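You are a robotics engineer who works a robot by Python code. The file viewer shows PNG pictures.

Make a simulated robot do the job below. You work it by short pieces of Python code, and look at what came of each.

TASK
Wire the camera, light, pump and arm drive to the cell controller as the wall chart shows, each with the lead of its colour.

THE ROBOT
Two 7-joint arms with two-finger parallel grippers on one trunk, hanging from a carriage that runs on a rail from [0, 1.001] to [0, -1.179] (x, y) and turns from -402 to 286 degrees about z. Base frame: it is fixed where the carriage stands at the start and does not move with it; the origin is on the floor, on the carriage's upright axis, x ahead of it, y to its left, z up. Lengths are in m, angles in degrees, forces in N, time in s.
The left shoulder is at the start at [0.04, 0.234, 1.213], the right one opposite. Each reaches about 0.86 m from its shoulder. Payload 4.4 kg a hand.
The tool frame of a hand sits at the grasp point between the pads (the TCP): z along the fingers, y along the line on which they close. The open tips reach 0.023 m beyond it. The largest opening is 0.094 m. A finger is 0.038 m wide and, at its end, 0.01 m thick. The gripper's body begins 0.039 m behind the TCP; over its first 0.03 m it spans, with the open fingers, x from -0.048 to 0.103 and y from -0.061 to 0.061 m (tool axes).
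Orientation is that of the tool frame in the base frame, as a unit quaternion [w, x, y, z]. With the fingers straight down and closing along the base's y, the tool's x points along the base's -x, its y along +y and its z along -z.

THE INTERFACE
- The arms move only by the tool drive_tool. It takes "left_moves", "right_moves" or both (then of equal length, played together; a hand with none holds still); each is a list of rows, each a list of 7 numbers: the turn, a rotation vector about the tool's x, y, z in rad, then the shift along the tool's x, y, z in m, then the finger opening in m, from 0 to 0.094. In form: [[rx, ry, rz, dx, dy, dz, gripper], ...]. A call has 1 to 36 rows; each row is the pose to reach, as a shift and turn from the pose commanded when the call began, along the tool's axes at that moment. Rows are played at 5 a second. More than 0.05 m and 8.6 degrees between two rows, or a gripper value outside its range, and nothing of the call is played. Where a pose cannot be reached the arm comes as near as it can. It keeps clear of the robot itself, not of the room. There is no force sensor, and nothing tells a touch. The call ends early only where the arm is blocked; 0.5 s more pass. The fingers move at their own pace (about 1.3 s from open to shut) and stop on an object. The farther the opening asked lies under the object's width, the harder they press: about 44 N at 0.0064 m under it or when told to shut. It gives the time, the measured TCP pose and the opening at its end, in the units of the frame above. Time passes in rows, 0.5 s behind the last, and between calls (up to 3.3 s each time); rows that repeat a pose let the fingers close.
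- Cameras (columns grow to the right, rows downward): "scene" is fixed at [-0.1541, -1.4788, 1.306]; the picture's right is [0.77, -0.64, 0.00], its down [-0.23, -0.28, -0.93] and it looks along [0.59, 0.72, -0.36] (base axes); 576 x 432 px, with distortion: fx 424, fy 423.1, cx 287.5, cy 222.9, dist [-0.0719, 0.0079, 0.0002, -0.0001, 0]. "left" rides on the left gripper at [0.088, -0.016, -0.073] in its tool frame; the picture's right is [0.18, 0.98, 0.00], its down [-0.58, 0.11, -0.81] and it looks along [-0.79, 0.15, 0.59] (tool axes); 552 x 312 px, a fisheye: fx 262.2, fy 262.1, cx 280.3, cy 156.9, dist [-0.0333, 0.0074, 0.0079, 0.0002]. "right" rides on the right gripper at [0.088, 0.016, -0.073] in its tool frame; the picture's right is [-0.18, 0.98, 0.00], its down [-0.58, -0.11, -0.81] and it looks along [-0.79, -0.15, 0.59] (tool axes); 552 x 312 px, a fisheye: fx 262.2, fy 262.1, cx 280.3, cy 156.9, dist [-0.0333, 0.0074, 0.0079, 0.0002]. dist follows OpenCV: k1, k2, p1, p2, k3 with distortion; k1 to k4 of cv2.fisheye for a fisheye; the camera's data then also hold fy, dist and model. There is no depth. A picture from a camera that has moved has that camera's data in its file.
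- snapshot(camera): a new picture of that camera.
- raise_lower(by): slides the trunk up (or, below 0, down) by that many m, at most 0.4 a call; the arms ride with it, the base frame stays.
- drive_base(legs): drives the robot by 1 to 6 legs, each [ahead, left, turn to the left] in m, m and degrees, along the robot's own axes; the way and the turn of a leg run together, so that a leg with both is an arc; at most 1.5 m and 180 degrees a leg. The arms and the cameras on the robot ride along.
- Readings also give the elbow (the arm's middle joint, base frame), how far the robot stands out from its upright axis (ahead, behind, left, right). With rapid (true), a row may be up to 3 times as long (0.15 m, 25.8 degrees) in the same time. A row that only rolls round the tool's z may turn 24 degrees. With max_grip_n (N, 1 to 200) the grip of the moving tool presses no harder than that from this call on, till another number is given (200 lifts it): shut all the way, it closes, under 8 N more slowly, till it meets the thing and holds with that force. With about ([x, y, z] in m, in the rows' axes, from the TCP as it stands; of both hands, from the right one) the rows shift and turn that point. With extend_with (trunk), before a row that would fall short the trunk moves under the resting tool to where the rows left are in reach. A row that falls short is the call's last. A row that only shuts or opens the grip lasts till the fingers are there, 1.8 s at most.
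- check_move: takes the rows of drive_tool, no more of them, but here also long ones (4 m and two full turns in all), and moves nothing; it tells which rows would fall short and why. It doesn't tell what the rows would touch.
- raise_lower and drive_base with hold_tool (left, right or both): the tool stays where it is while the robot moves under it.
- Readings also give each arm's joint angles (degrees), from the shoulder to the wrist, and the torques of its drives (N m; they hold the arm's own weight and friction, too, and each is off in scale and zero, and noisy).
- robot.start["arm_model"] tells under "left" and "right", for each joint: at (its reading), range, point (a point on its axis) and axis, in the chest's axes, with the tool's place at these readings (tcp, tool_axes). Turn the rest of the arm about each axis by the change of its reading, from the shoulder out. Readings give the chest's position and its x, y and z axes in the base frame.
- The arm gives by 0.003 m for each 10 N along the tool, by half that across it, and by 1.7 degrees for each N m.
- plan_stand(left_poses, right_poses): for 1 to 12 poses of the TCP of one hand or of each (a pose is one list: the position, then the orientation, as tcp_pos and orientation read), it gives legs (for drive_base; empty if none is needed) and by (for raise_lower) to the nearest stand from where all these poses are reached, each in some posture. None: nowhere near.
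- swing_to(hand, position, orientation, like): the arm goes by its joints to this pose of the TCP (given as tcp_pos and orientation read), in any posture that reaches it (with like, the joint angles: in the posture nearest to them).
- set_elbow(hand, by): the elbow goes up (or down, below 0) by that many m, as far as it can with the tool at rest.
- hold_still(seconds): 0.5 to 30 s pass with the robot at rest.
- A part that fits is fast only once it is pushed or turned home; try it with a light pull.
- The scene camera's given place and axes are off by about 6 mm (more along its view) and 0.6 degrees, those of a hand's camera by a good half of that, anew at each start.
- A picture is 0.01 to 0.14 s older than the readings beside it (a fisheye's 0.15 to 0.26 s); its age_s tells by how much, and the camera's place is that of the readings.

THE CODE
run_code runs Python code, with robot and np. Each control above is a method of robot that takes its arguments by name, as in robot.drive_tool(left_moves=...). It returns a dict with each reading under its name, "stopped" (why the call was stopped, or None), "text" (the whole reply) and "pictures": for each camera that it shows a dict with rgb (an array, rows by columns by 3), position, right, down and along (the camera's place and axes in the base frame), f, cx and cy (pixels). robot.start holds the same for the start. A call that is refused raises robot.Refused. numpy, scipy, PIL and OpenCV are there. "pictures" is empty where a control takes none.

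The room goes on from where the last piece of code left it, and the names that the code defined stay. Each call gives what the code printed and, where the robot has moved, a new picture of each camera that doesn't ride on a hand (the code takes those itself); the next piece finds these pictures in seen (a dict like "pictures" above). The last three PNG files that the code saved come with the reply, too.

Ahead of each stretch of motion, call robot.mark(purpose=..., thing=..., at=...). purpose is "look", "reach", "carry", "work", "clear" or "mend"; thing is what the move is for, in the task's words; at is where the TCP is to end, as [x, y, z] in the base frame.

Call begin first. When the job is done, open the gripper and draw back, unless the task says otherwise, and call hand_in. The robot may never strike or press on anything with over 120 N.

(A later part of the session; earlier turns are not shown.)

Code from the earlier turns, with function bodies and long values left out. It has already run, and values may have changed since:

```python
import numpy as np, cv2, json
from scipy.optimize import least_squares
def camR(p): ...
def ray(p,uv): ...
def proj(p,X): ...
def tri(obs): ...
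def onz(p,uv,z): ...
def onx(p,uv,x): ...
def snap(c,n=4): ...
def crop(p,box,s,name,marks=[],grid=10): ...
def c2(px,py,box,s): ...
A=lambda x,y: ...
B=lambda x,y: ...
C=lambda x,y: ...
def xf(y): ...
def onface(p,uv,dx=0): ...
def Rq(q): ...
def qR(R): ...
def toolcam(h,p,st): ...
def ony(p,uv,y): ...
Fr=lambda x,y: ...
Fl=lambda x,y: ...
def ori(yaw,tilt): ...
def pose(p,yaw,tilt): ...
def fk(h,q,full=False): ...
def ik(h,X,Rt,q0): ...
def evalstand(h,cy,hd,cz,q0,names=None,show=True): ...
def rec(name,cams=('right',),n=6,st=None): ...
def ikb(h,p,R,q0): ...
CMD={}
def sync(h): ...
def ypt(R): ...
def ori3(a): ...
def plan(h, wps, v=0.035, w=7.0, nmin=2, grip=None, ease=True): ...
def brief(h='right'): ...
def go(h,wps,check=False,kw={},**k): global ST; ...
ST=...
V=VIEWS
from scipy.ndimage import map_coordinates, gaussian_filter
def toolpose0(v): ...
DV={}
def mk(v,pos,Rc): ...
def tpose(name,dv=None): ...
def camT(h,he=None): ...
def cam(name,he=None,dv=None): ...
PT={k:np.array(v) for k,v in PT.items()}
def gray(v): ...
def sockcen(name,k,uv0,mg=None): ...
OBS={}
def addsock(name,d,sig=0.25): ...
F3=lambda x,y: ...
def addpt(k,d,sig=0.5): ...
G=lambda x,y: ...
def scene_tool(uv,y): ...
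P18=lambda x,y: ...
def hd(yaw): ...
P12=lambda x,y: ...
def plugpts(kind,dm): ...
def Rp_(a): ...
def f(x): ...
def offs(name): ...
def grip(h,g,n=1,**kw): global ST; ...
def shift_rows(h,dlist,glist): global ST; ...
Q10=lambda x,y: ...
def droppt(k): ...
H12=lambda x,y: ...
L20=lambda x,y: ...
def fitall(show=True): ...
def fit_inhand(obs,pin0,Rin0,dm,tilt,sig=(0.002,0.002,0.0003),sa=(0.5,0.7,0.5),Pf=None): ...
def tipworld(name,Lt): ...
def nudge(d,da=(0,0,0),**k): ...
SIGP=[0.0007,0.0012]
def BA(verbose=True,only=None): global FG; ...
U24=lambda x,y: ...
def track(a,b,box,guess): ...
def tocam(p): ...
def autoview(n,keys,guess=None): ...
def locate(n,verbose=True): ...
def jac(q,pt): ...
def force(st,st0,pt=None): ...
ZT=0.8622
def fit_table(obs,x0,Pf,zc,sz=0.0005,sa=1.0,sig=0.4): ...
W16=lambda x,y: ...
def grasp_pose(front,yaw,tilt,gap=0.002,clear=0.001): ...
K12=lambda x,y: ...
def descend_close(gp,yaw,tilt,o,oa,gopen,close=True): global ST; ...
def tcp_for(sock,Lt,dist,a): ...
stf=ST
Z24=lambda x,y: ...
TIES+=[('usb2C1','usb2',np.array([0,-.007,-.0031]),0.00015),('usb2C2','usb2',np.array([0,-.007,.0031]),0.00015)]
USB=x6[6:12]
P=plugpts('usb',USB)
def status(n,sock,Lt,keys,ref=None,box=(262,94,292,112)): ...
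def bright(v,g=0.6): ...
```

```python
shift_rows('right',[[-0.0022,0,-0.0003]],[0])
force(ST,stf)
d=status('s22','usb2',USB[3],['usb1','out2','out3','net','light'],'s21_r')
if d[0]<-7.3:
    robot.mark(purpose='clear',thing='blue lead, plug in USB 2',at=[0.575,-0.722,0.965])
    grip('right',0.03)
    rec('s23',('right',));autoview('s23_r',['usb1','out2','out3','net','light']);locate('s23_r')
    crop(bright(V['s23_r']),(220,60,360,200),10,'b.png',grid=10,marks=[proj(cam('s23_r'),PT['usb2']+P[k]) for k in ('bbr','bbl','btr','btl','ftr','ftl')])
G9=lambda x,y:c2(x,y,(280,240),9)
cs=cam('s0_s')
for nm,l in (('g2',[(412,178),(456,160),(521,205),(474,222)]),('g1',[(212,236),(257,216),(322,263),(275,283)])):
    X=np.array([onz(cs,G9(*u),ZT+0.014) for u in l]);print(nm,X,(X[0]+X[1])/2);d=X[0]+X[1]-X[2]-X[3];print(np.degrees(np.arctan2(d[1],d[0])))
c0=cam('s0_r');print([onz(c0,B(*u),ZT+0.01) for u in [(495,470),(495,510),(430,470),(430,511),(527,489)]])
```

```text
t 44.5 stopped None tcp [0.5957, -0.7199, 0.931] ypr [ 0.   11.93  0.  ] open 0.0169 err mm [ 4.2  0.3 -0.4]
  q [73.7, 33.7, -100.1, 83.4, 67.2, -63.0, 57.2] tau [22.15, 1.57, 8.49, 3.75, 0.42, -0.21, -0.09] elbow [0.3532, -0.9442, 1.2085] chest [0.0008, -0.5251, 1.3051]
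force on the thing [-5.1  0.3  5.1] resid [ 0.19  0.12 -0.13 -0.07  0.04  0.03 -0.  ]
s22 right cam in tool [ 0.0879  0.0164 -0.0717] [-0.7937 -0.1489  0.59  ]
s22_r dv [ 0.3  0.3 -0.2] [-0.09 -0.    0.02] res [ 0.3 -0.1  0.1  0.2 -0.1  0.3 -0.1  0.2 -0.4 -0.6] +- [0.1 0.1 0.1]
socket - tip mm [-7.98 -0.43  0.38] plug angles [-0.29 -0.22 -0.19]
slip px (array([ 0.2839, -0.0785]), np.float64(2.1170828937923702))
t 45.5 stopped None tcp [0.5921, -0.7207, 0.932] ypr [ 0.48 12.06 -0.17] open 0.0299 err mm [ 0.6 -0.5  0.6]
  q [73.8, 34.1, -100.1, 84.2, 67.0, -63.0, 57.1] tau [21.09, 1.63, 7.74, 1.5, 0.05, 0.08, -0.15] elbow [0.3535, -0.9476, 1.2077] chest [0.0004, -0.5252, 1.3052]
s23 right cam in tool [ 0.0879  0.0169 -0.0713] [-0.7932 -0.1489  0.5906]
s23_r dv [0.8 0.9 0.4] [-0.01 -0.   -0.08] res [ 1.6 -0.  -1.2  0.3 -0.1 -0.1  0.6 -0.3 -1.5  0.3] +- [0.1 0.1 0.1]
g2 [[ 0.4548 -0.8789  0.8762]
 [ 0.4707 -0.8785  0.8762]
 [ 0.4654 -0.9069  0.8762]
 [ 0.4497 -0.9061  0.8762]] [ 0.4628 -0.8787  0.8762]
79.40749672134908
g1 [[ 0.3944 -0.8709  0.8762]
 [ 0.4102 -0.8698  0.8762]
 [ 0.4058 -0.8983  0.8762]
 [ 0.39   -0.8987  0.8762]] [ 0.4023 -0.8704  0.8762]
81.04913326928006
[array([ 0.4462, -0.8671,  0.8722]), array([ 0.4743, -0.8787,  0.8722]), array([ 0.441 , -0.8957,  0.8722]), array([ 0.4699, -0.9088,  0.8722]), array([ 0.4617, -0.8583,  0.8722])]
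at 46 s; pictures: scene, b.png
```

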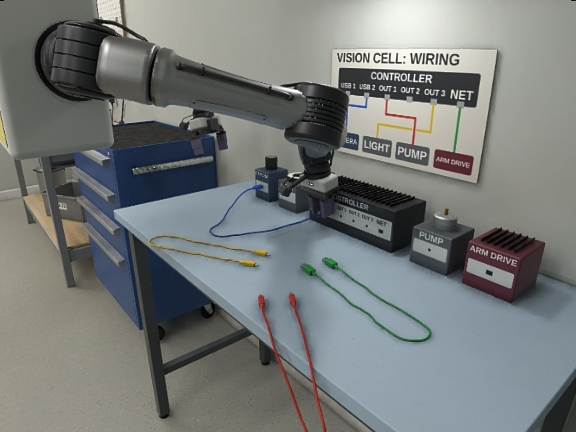

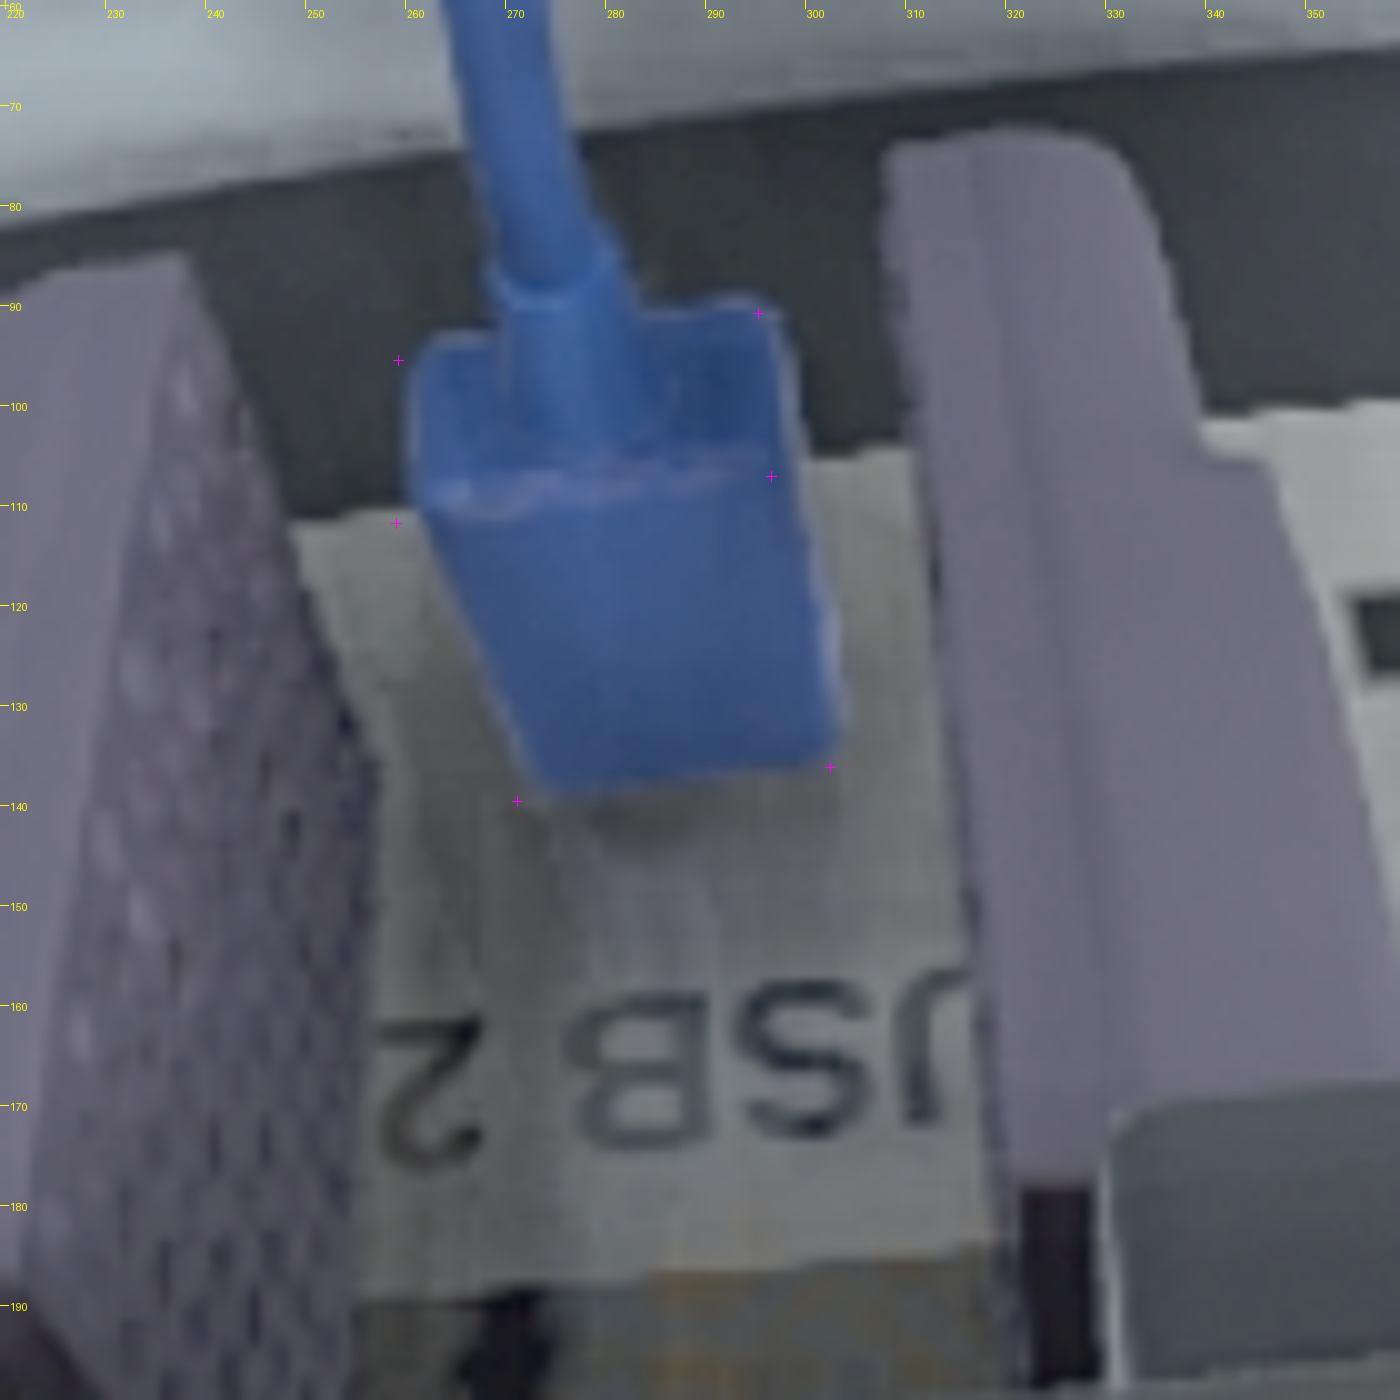

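```python
for k in [k for k in OBS if k[0] in('s23_r','s15_r')]: del OBS[k]
ZT=0.8617
gp=grasp_pose([0.462,-0.877,0],80,12,clear=0.003)
pre=gp-hd(80)*0.018+[0,0,0.03]
p0=CMD['right'][0]
w=[(p0+[-0.014,0,0.03],(0,12)),([0.53,-0.79,0.972],(28,12)),(pre+[0.012,0.018,0.028],(70,12)),(pre,(80,12))]
robot.mark(purpose='reach',thing='green lead, plug for the arm drive',at=[float(x) for x in gp])
go('right',w,v=0.03,w=7,grip=0.04)
rec('s24',('right',))
crop(V['s24_r'],(0,0,552,312),3,'a.png',grid=50);crop(V['s24_r'],(220,40,340,140),12,'b.png',grid=10)
```

```text
t 49.6 stopped None tcp [0.455, -0.9202, 0.9192] ypr [80.13 11.98 -0.02] open 0.0398 err mm [ 0.4 -1.  -0.8]
  q [73.3, 66.5, -106.3, 98.3, 88.0, -51.8, -50.0] tau [14.26, 4.99, 7.46, 1.86, 0.22, 0.03, -0.08] elbow [0.2062, -1.09, 1.2459] chest [0.0004, -0.5263, 1.3054]
s24 right cam in tool [ 0.0874  0.0167 -0.0724] [-0.7926 -0.1501  0.591 ]
at 50 s; pictures: scene, a.png, b.png
```

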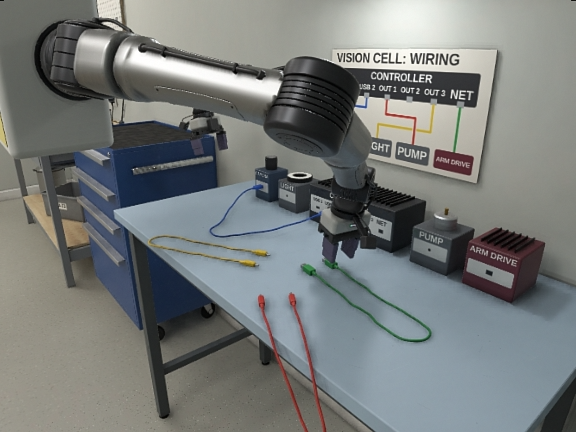

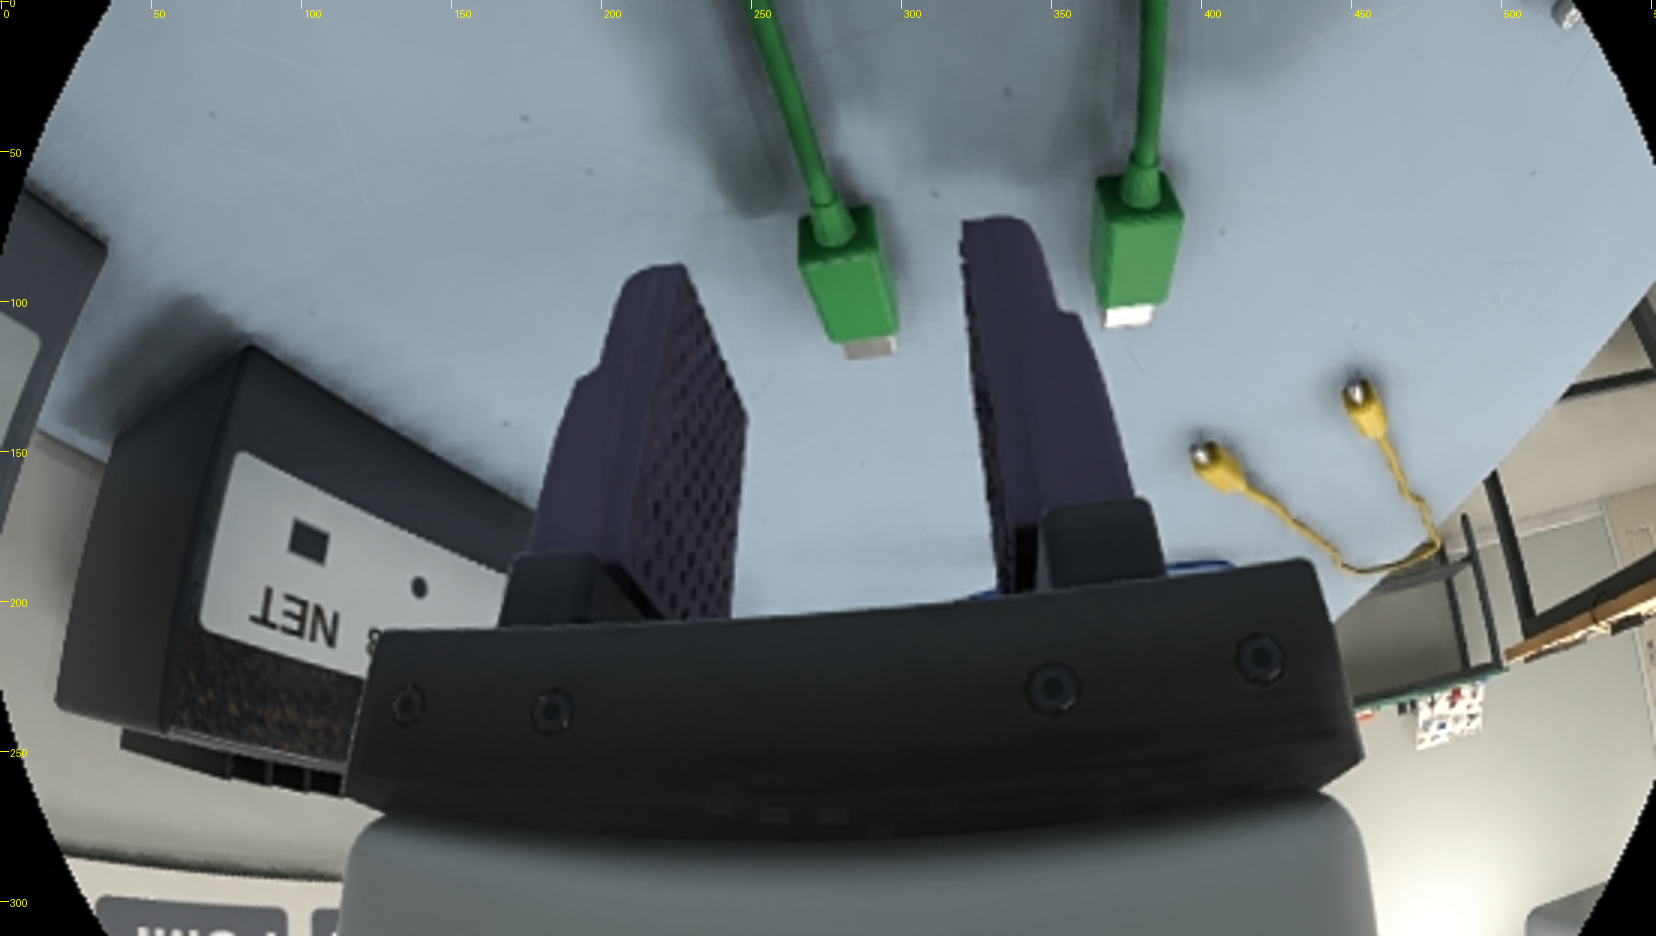

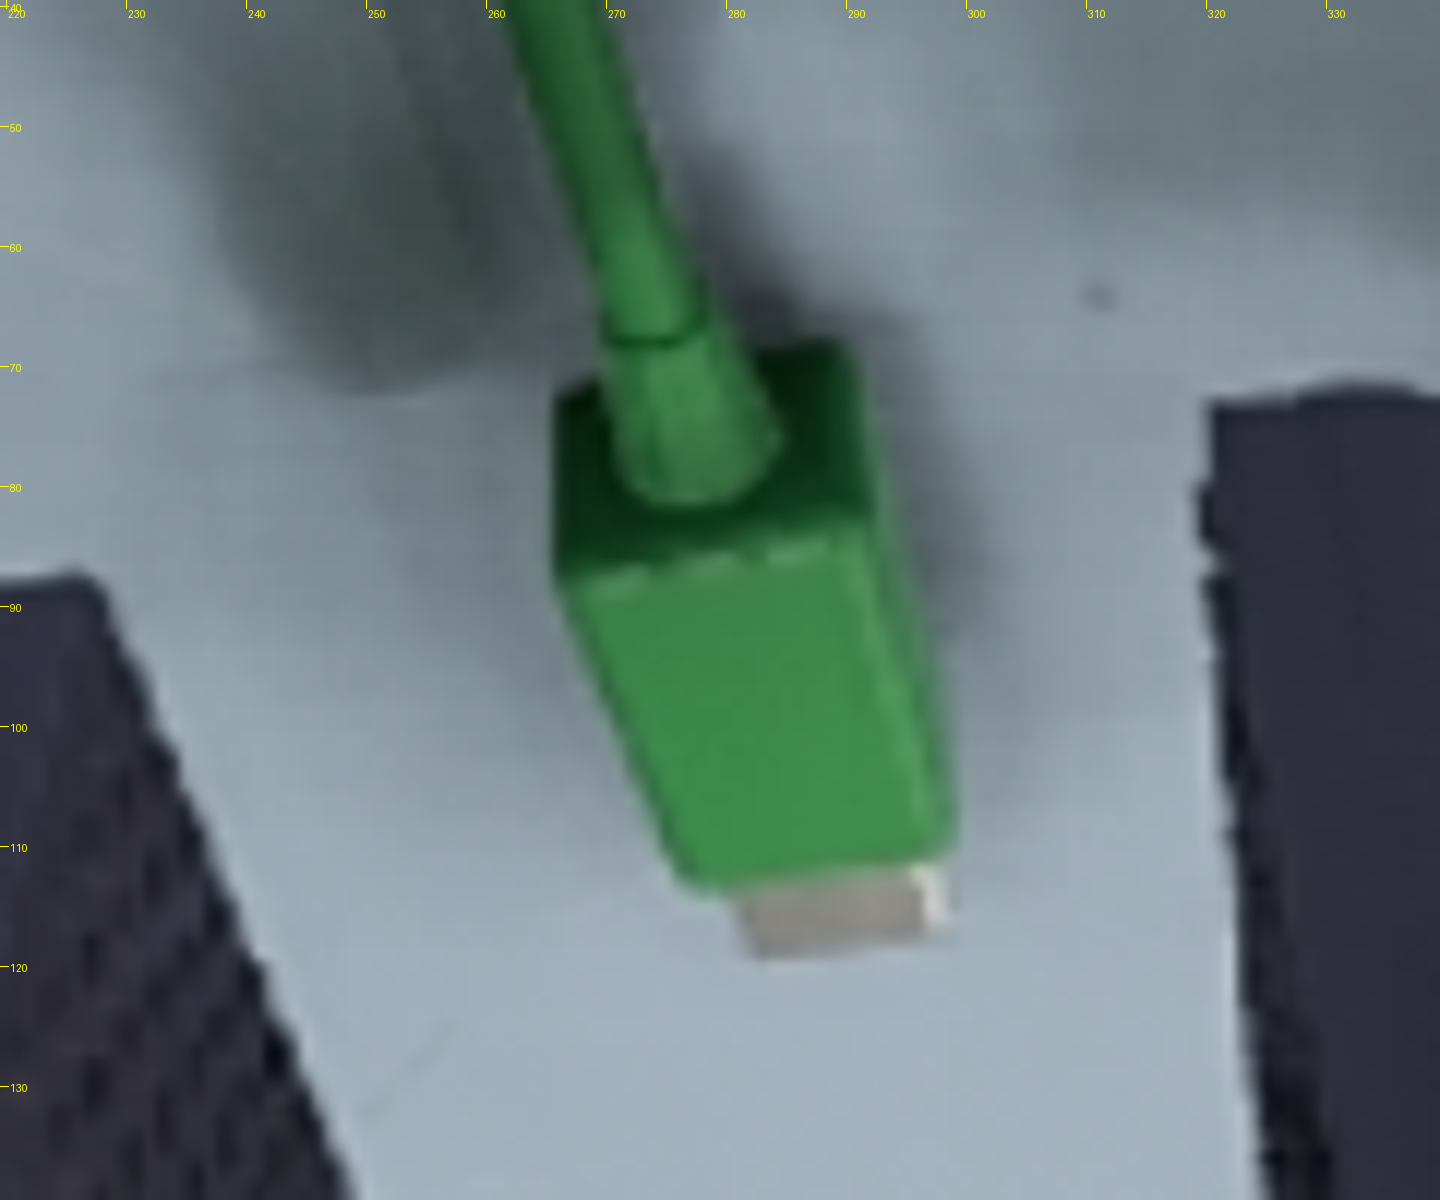

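```python
from scipy.ndimage import maximum_filter, minimum_filter
def specks(n,thr=3.0):
    v=V[n];rgb=v['rgb'].astype(float);g=gray(v);c=cam(n)
    tab=(rgb[...,2]-rgb[...,0]>10)&(rgb[...,2]-rgb[...,0]<42)&(rgb[...,1]-rgb[...,0]>5)&(g>75)
    tab=minimum_filter(tab,11)
    d=gaussian_filter(g,2.5)-gaussian_filter(g,0.8)
    ys,xs=np.nonzero((d==maximum_filter(d,7))&(d>thr)&tab);out=[]
    for y,x in zip(ys,xs):
        if not(5<y<g.shape[0]-6 and 5<x<g.shape[1]-6): continue
        W=np.clip(d[y-3:y+4,x-3:x+4]-0.3*d[y,x],0,None)
        if (W>0).sum()>20: continue
        uv=np.array([x+(W.sum(0)@np.arange(-3,4))/W.sum(),y+(W.sum(1)@np.arange(-3,4))/W.sum()])
        X=onz(c,uv,ZT)
        if np.linalg.norm(X-c['position'])<0.4 and 0.21<X[0]<0.615: out.append((uv,X,d[y,x]))
    return out
SPK={}
def link(n,tol=0.004,thr=3.0):
    SPK[n]=specks(n,thr);cnt=0
    for uv,X,s in SPK[n]:
        ks_=[k for k in PT if k.startswith('T_') and np.linalg.norm(PT[k][:2]-X[:2])<tol]
        if ks_: OBS[(n,ks_[0])]=(uv,0.35);cnt+=1;continue
        for m,l in SPK.items():
            if m==n or np.linalg.norm(cam(m)['position']-cam(n)['position'])<0.02: continue
            hit=[a for a in l if np.linalg.norm(a[1]-X)<tol]
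            if hit:
                k='T_a%d'%len(PT);PT[k]=(X+hit[0][1])/2;OBS[(n,k)]=(uv,0.35);OBS[(m,k)]=(hit[0][0],0.35);TIES.append((k,'T_s4',np.zeros(3),np.array([1,1,0.0002])));cnt+=1;break
    print(n,len(SPK[n]),'specks',cnt,'linked')
for k in ('T_s1','T_s2','T_s3','T_s5'): TIES.append((k,'T_s4',np.zeros(3),np.array([1,1,0.0003])))
addsock('s24_r',{'net':F3(309,542),'out3':F3(419,587)},0.2)
addpt('ctrlBR',{'s24_r':F3(251,344),'s18_r':F3(244,402),'s0_s':A(757,564)},0.8)
locate('s24_r')
for n in ('s18_r','s24_r'): link(n)
for n in ('s18_r','s24_r'): print([np.round(a[1][:2],4).tolist() for a in SPK[n]])
D=BA(only=['net','T_s4','drive']);print(D['s24_r'],np.round(DV['s24_r']*1000,1))
crop(V['s24_r'],(340,40,420,120),14,'a.png',grid=10)
crop(V['s24_r'],(85,160,155,210),18,'b.png',grid=10)
crop(V['s24_r'],(385,110,480,180),14,'c.png',grid=10)
```

```text
s24_r dv [-0.6  1.8  1.3] [-0.   -0.04  0.05] res [ 1.2  0.7 -0.3 -0.2 -1.3 -0.2] +- [0.5 0.4 0.3]
s18_r 6 specks 1 linked
s24_r 14 specks 2 linked
[[0.5454, -0.752], [0.5355, -0.7901], [0.5461, -0.7772], [0.5803, -0.7326], [0.5849, -0.8585], [0.593, -0.9325]]
[[0.4195, -0.9221], [0.3999, -0.9142], [0.5556, -0.9922], [0.5005, -0.9515], [0.4977, -0.9336], [0.2889, -0.8775], [0.4387, -0.9004], [0.3776, -0.8703], [0.4732, -0.8779], [0.4579, -0.8652], [0.5922, -0.9334], [0.3309, -0.8164], [0.5842, -0.8592], [0.4928, -0.7852]]
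cost 187.9 dof 309
right [-1.5 -0.1  1.5] [ 0.08 -0.15 -0.33] +- [0.4 0.2 0.8] [0.05 0.07 0.05]
left [ 4.3 -0.7 -0.1] [ 0.24 -0.1  -0.44] +- [0.5 0.3 0.8] [0.08 0.09 0.08]
scene [ -8.2 -14.9   1.2] [-0.4  -0.    0.26] +- [4.  1.8 3.5] [0.09 0.21 0.16]
FG [ 0.0184  0.0219 -0.0304  0.0015]
T_s4 [ 0.5807 -0.7331  0.8611] [0.4 0.4 0.8]
drive [ 0.6205 -1.1784  0.9094] [0.6 0.8 0.8]
net [ 0.6206 -0.9003  0.9094] [0.4 0.4 0.8]
{'net': [0.2, 0.1], 'out3': [-0.0, -0.1], 'ctrlBR': [-0.2, 0.3], 'T_a36': [-0.1, 0.1], 'T_a37': [-0.1, 0.1]} [ 0.1  1.3  0.9 -0.  -0.5  0.6]
at 50 s; pictures: a.png, b.png, c.png
```

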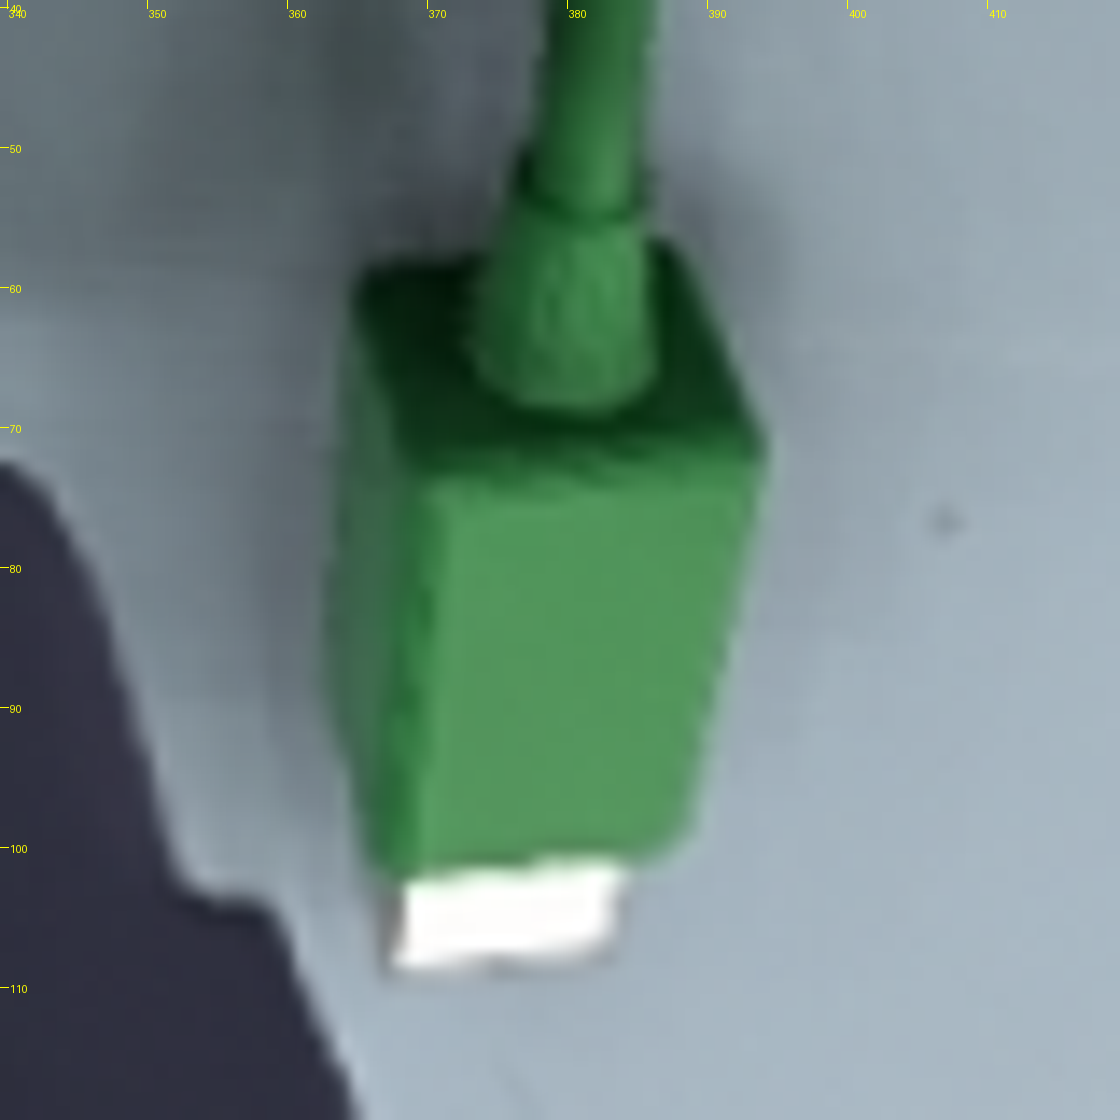

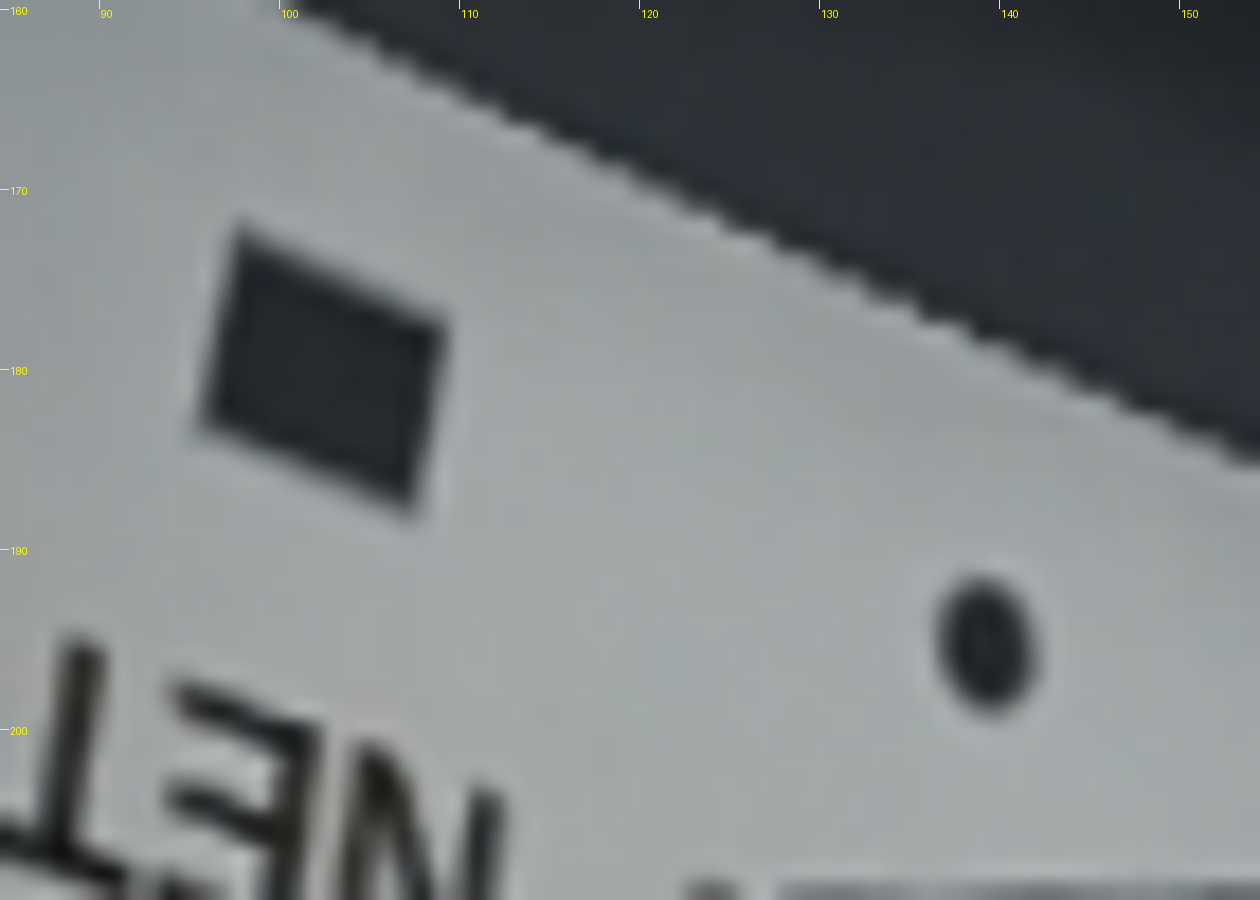

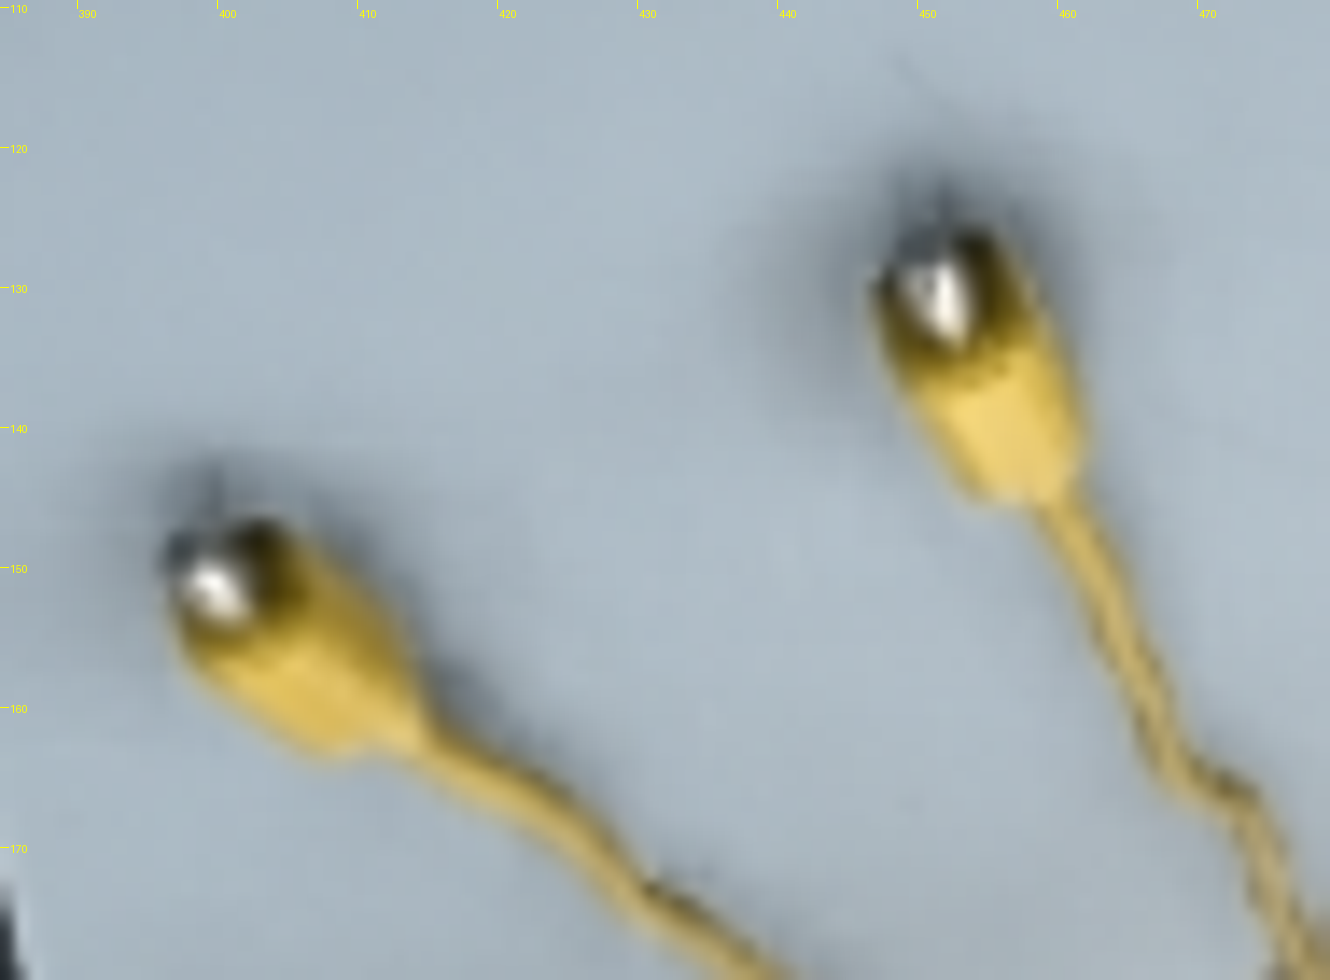

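```python
ZT=float(PT['T_s4'][2])
c=cam('s24_r')
N18=lambda x,y:c2(x,y,(85,160),18)
print('net corners',np.array([onx(c,N18(*u),PT['net'][0])-PT['net'] for u in [(238,222),(452,322),(414,524),(195,428)]]))
print('out3',np.array([onx(c,N18(*u),PT['out3'][0])-PT['out3'] for u in [(935,640),(1038,655),(983,573),(992,720)]]))
M12=lambda x,y:c2(x,y,(220,40),12);M14=lambda x,y:c2(x,y,(340,40),14)
og2=[(k,M12(*u)) for k,u in dict(bbr=(553,392),bbl=(855,330),btr=(553,582),btl=(878,522),ftr=(685,902),ftl=(962,852),ttr=(747,962),ttl=(955,938)).items()]
og1=[(k,M14(*u)) for k,u in dict(bbr=(352,266),bbl=(676,234),btr=(410,468),btl=(775,435),ftr=(388,888),ftl=(688,852),ttr=(383,978),ttl=(612,958),fbr=(322,690)).items()]
def f(x):
    Pf=plugpts('',x[:6]);r=[]
    for o_,p in ((og2,x[6:12]),(og1,x[12:18])):
        R=Rp_(p[3:]);r+=[(proj(c,p[:3]+R.apply(Pf[k]))-uv)/0.4 for k,uv in o_];r.append([(p[2]-x[2]/2-ZT-0.0004)/0.0003,p[4]/0.7,p[5]/1.0])
    r.append([(x[5]-0.008)/0.0004]);return np.concatenate(r)
s=least_squares(f,np.r_[.03,.016,.013,.01,.012,.008,.462,-.877,.868,80,0,0,.402,-.87,.868,80,0,0],x_scale=np.r_[[1e-3]*9,[1]*3,[1e-3]*3,[1]*3])
print(s.x[:6],s.x[6:12],s.x[12:],np.round(s.fun,1),np.sqrt(np.diag(np.linalg.inv(s.jac.T@s.jac))),sep='\n')
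RJ=s.x[:6].copy();g2=s.x[6:12].copy();g1=s.x[12:].copy();PG=plugpts('',RJ)
```

```text
net corners [[ 0.     -0.0069 -0.0052]
 [ 0.      0.0068 -0.005 ]
 [ 0.      0.0066  0.0053]
 [ 0.     -0.007   0.005 ]]
out3 [[ 0.     -0.0037  0.0008]
 [ 0.      0.0038 -0.0005]
 [ 0.     -0.0009 -0.0038]
 [ 0.      0.0011  0.0039]]
[0.0297 0.0156 0.0125 0.0116 0.0123 0.0079]
[ 0.4636 -0.8743  0.8678 81.3871  0.5061 -1.0339]
[ 0.4033 -0.8656  0.8677 82.3459 -0.7094 -0.6207]
[-0.6 -0.5  0.   1.3  0.6 -1.2 -0.4  0.1 -0.2 -0.7 -0.3  0.9  0.7  0.7  0.2 -0.7  0.2  0.7 -1.  -1.3 -0.5  1.4 -0.2  1.3  0.5 -0.9  0.5 -1.6  0.
 -0.2  0.2  0.6  0.6  0.7 -0.6  0.1 -0.5 -0.2 -1.  -0.6 -0.2]
[0.0004 0.0001 0.0002 0.0005 0.0003 0.0004 0.0002 0.0005 0.0003 0.3219 0.5295 0.5911 0.0001 0.0005 0.0003 0.3549 0.5461 0.558 ]
at 50 s; pictures: none, as the robot has not moved
```

```python
gp=grasp_pose(g2[:3],g2[3],12,gap=0.002,clear=0.002);o,oa=offs('s24_r');print(gp,o,oa)
descend_close(gp,g2[3],12,o*0.8+[0,0,0.0003],oa,0.028)
rec('s25',('right',));link('s25_r');locate('s25_r')
t,R=tpose('s25_r');print(t,ypt(R))
pin=R.inv().apply(g2[:3]-t);Rin=ori(0,12).inv();print(ori(0,12).apply(pin))
crop(bright(V['s25_r'],.7),(220,60,340,160),12,'a.png',grid=10,marks=[proj(camT('right'),pin+Rin.apply(PG[k])) for k in ('bbr','bbl','btr','btl','ftr','ftl','ttr','ttl')])
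crop(V['s25_r'],(0,0,552,312),3,'b.png',grid=50)
```

```text
[ 0.4599 -0.8989  0.8885] [-0.0003 -0.0007  0.0001] [-0.1024 -0.0302  0.0613]
t 51.5 stopped None tcp [0.4588, -0.9002, 0.8888] ypr [81.01 12.04  0.13] open 0.0146 err mm [-0.9 -0.7 -0.1]
  q [70.1, 62.1, -106.5, 95.3, 86.3, -49.0, -48.9] tau [15.25, 4.6, 7.07, 1.82, 0.25, 0.14, -0.12] elbow [0.2261, -1.0796, 1.227] chest [0.0005, -0.5263, 1.3054]
s25 right cam in tool [ 0.0885  0.0153 -0.0717] [-0.7927 -0.1485  0.5913]
s25_r 12 specks 9 linked
s25_r dv [-0.1  0.9  0.4] [ 0.02 -0.05  0.1 ] res [-0.4 -0.3  0.  -0.1 -0.2 -0.3 -0.2 -0.3  0.4 -0.   0.1 -0.2  1.2  1.4 -0.2  0.1  0.6  0.9] +- [0.1 0.1 0.1]
[ 0.4591 -0.8995  0.8886] [81.1287 12.1066  0.0406]
[ 0.0255 -0.0007 -0.0208]
at 52 s; pictures: scene, a.png, b.png
```

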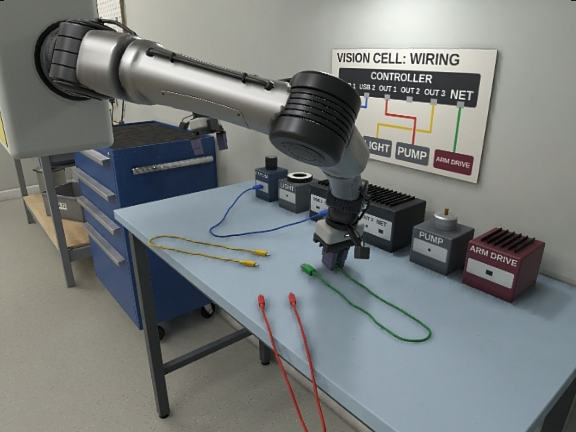

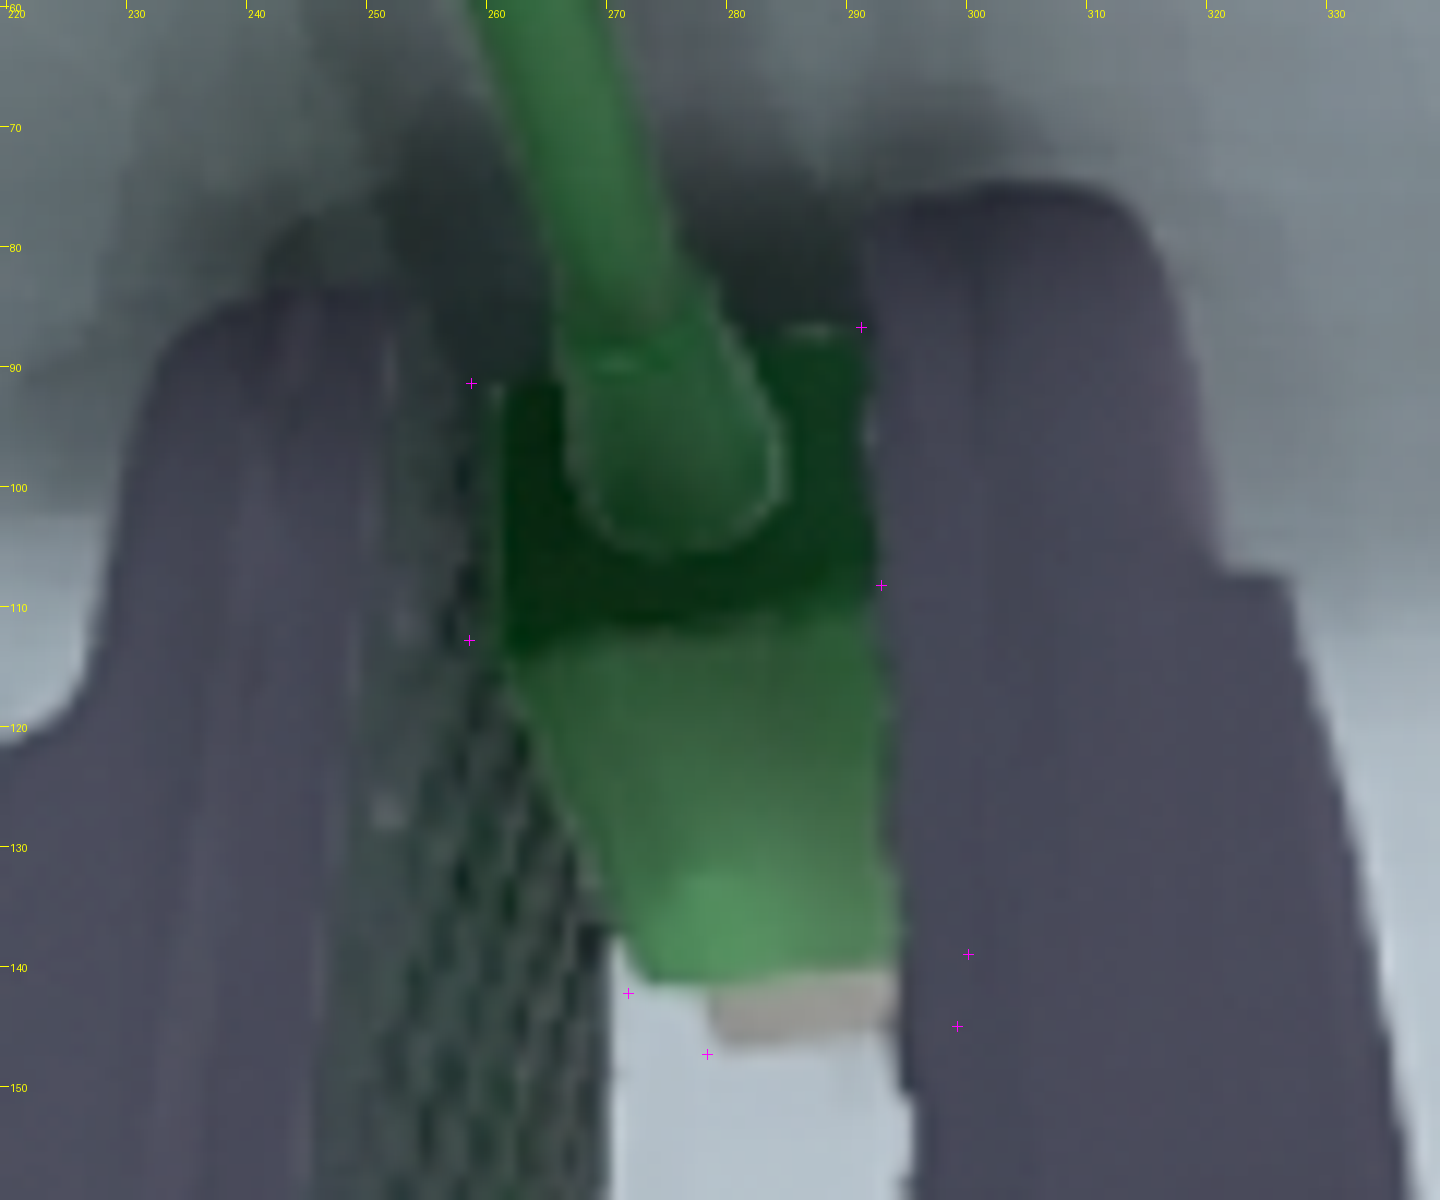

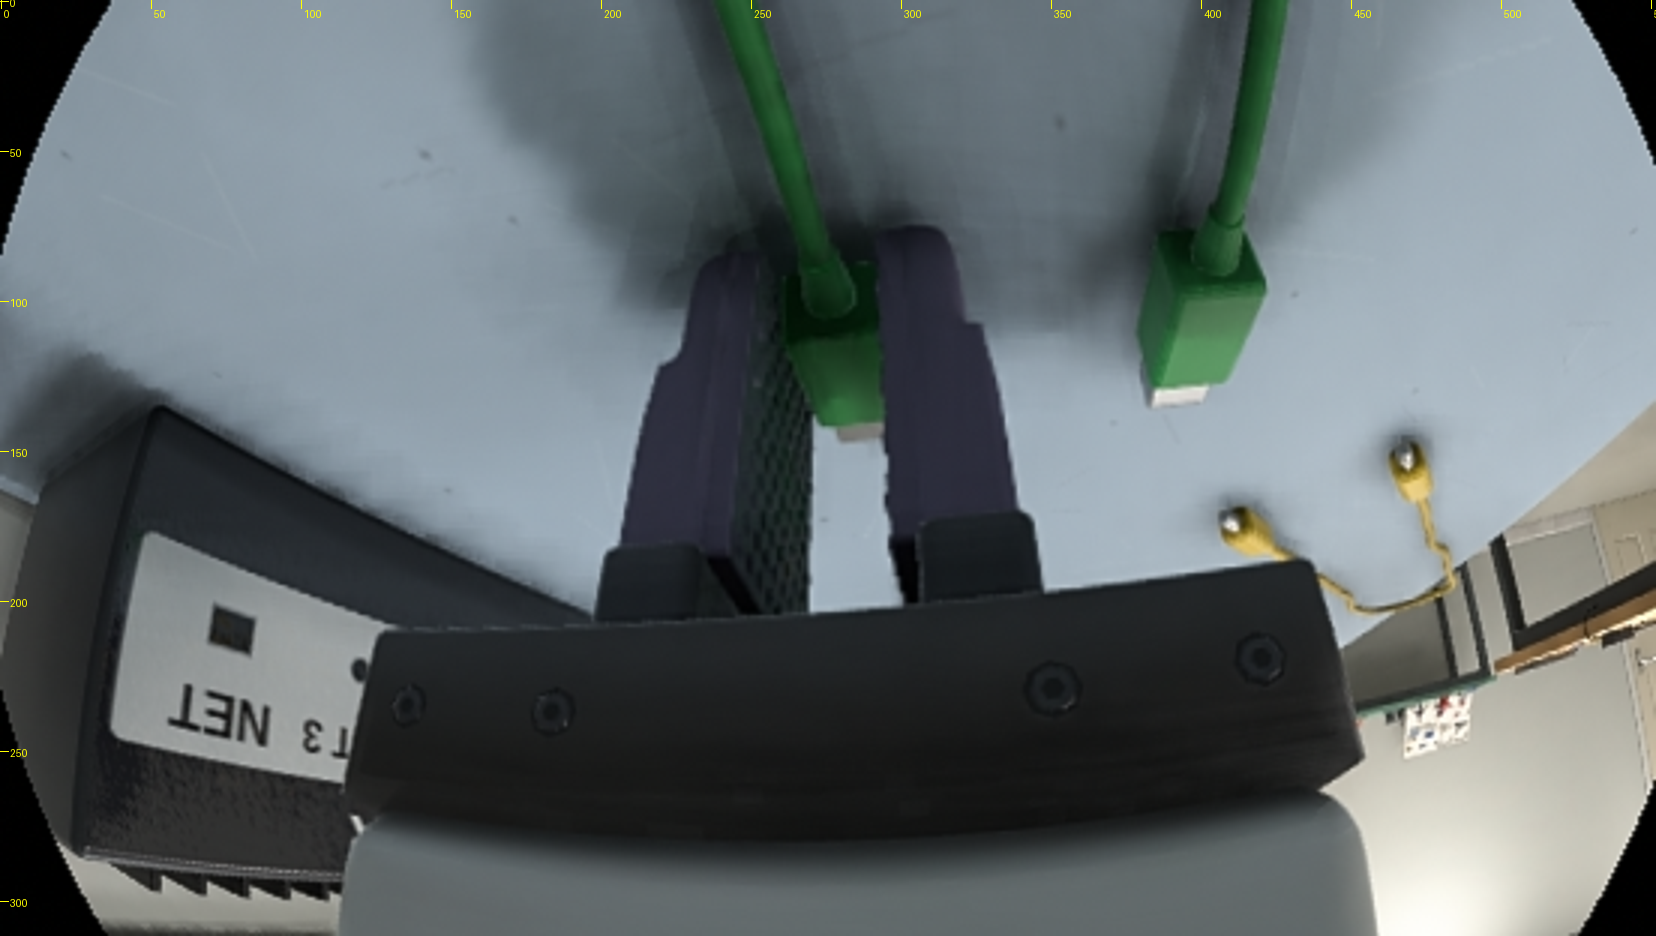

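```python
pin,Rin=fit_inhand([(k,H12(*u)) for k,u in dict(bbr=(494,384),btr=(492,652),ftr=(645,988),ttr=(717,1052)).items()],pin,Rin,None,12,Pf=PG)
tg=tcp_for(PT['drive'],RJ[3],0.014,(0,12));print(tg)
robot.mark(purpose='carry',thing='green lead, plug into the arm drive',at=[float(x) for x in tg+[0.025,0,0]])
p0=CMD['right'][0]
w=[(p0+[0.008,-0.006,0.026],(75,12)),([0.525,-1.01,0.932],(42,12)),([0.54,-1.13,0.931],(12,12)),(tg-[0.018,-0.002,0],(1,12)),(tg,(0,12))]
go('right',w,v=0.026,w=6)
stf=ST
rec('s26',('right',))
crop(V['s26_r'],(0,0,552,312),3,'a.png',grid=50)
crop(bright(V['s26_r'],.7),(255,125,315,175),24,'b.png',grid=5,marks=[proj(camT('right'),pin+Rin.apply(PG[k])) for k in ('ttl','ttr','ftr')]+[proj(cam('s26_r'),PT['drive']+[0,a*.0068,b*.0051]) for a in(-1,1) for b in (-1,1)])
```

```text
in hand (level frame) [ 0.0256 -0.     -0.0208] [-0.33  0.75  0.09] res [-0.1  0.2 -0.  -0.4 -0.1  0.4  0.3 -0.1]
[ 0.5693 -1.1783  0.9304]
t 55.2 stopped None tcp [0.5695, -1.1777, 0.9307] ypr [ 0.21 11.93  0.21] open 0.0146 err mm [0.2 0.6 0.3]
  q [69.3, 54.8, -96.8, 37.2, 107.3, -55.1, -22.2] tau [17.99, 7.61, 4.17, -0.83, 0.13, 0.25, -0.08] elbow [0.2623, -1.0517, 1.2144] chest [-0.0, -0.5267, 1.3023]
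s26 right cam in tool [ 0.0868  0.0165 -0.0711] [-0.7939 -0.1487  0.5896]
at 55 s; pictures: scene, a.png, b.png
```

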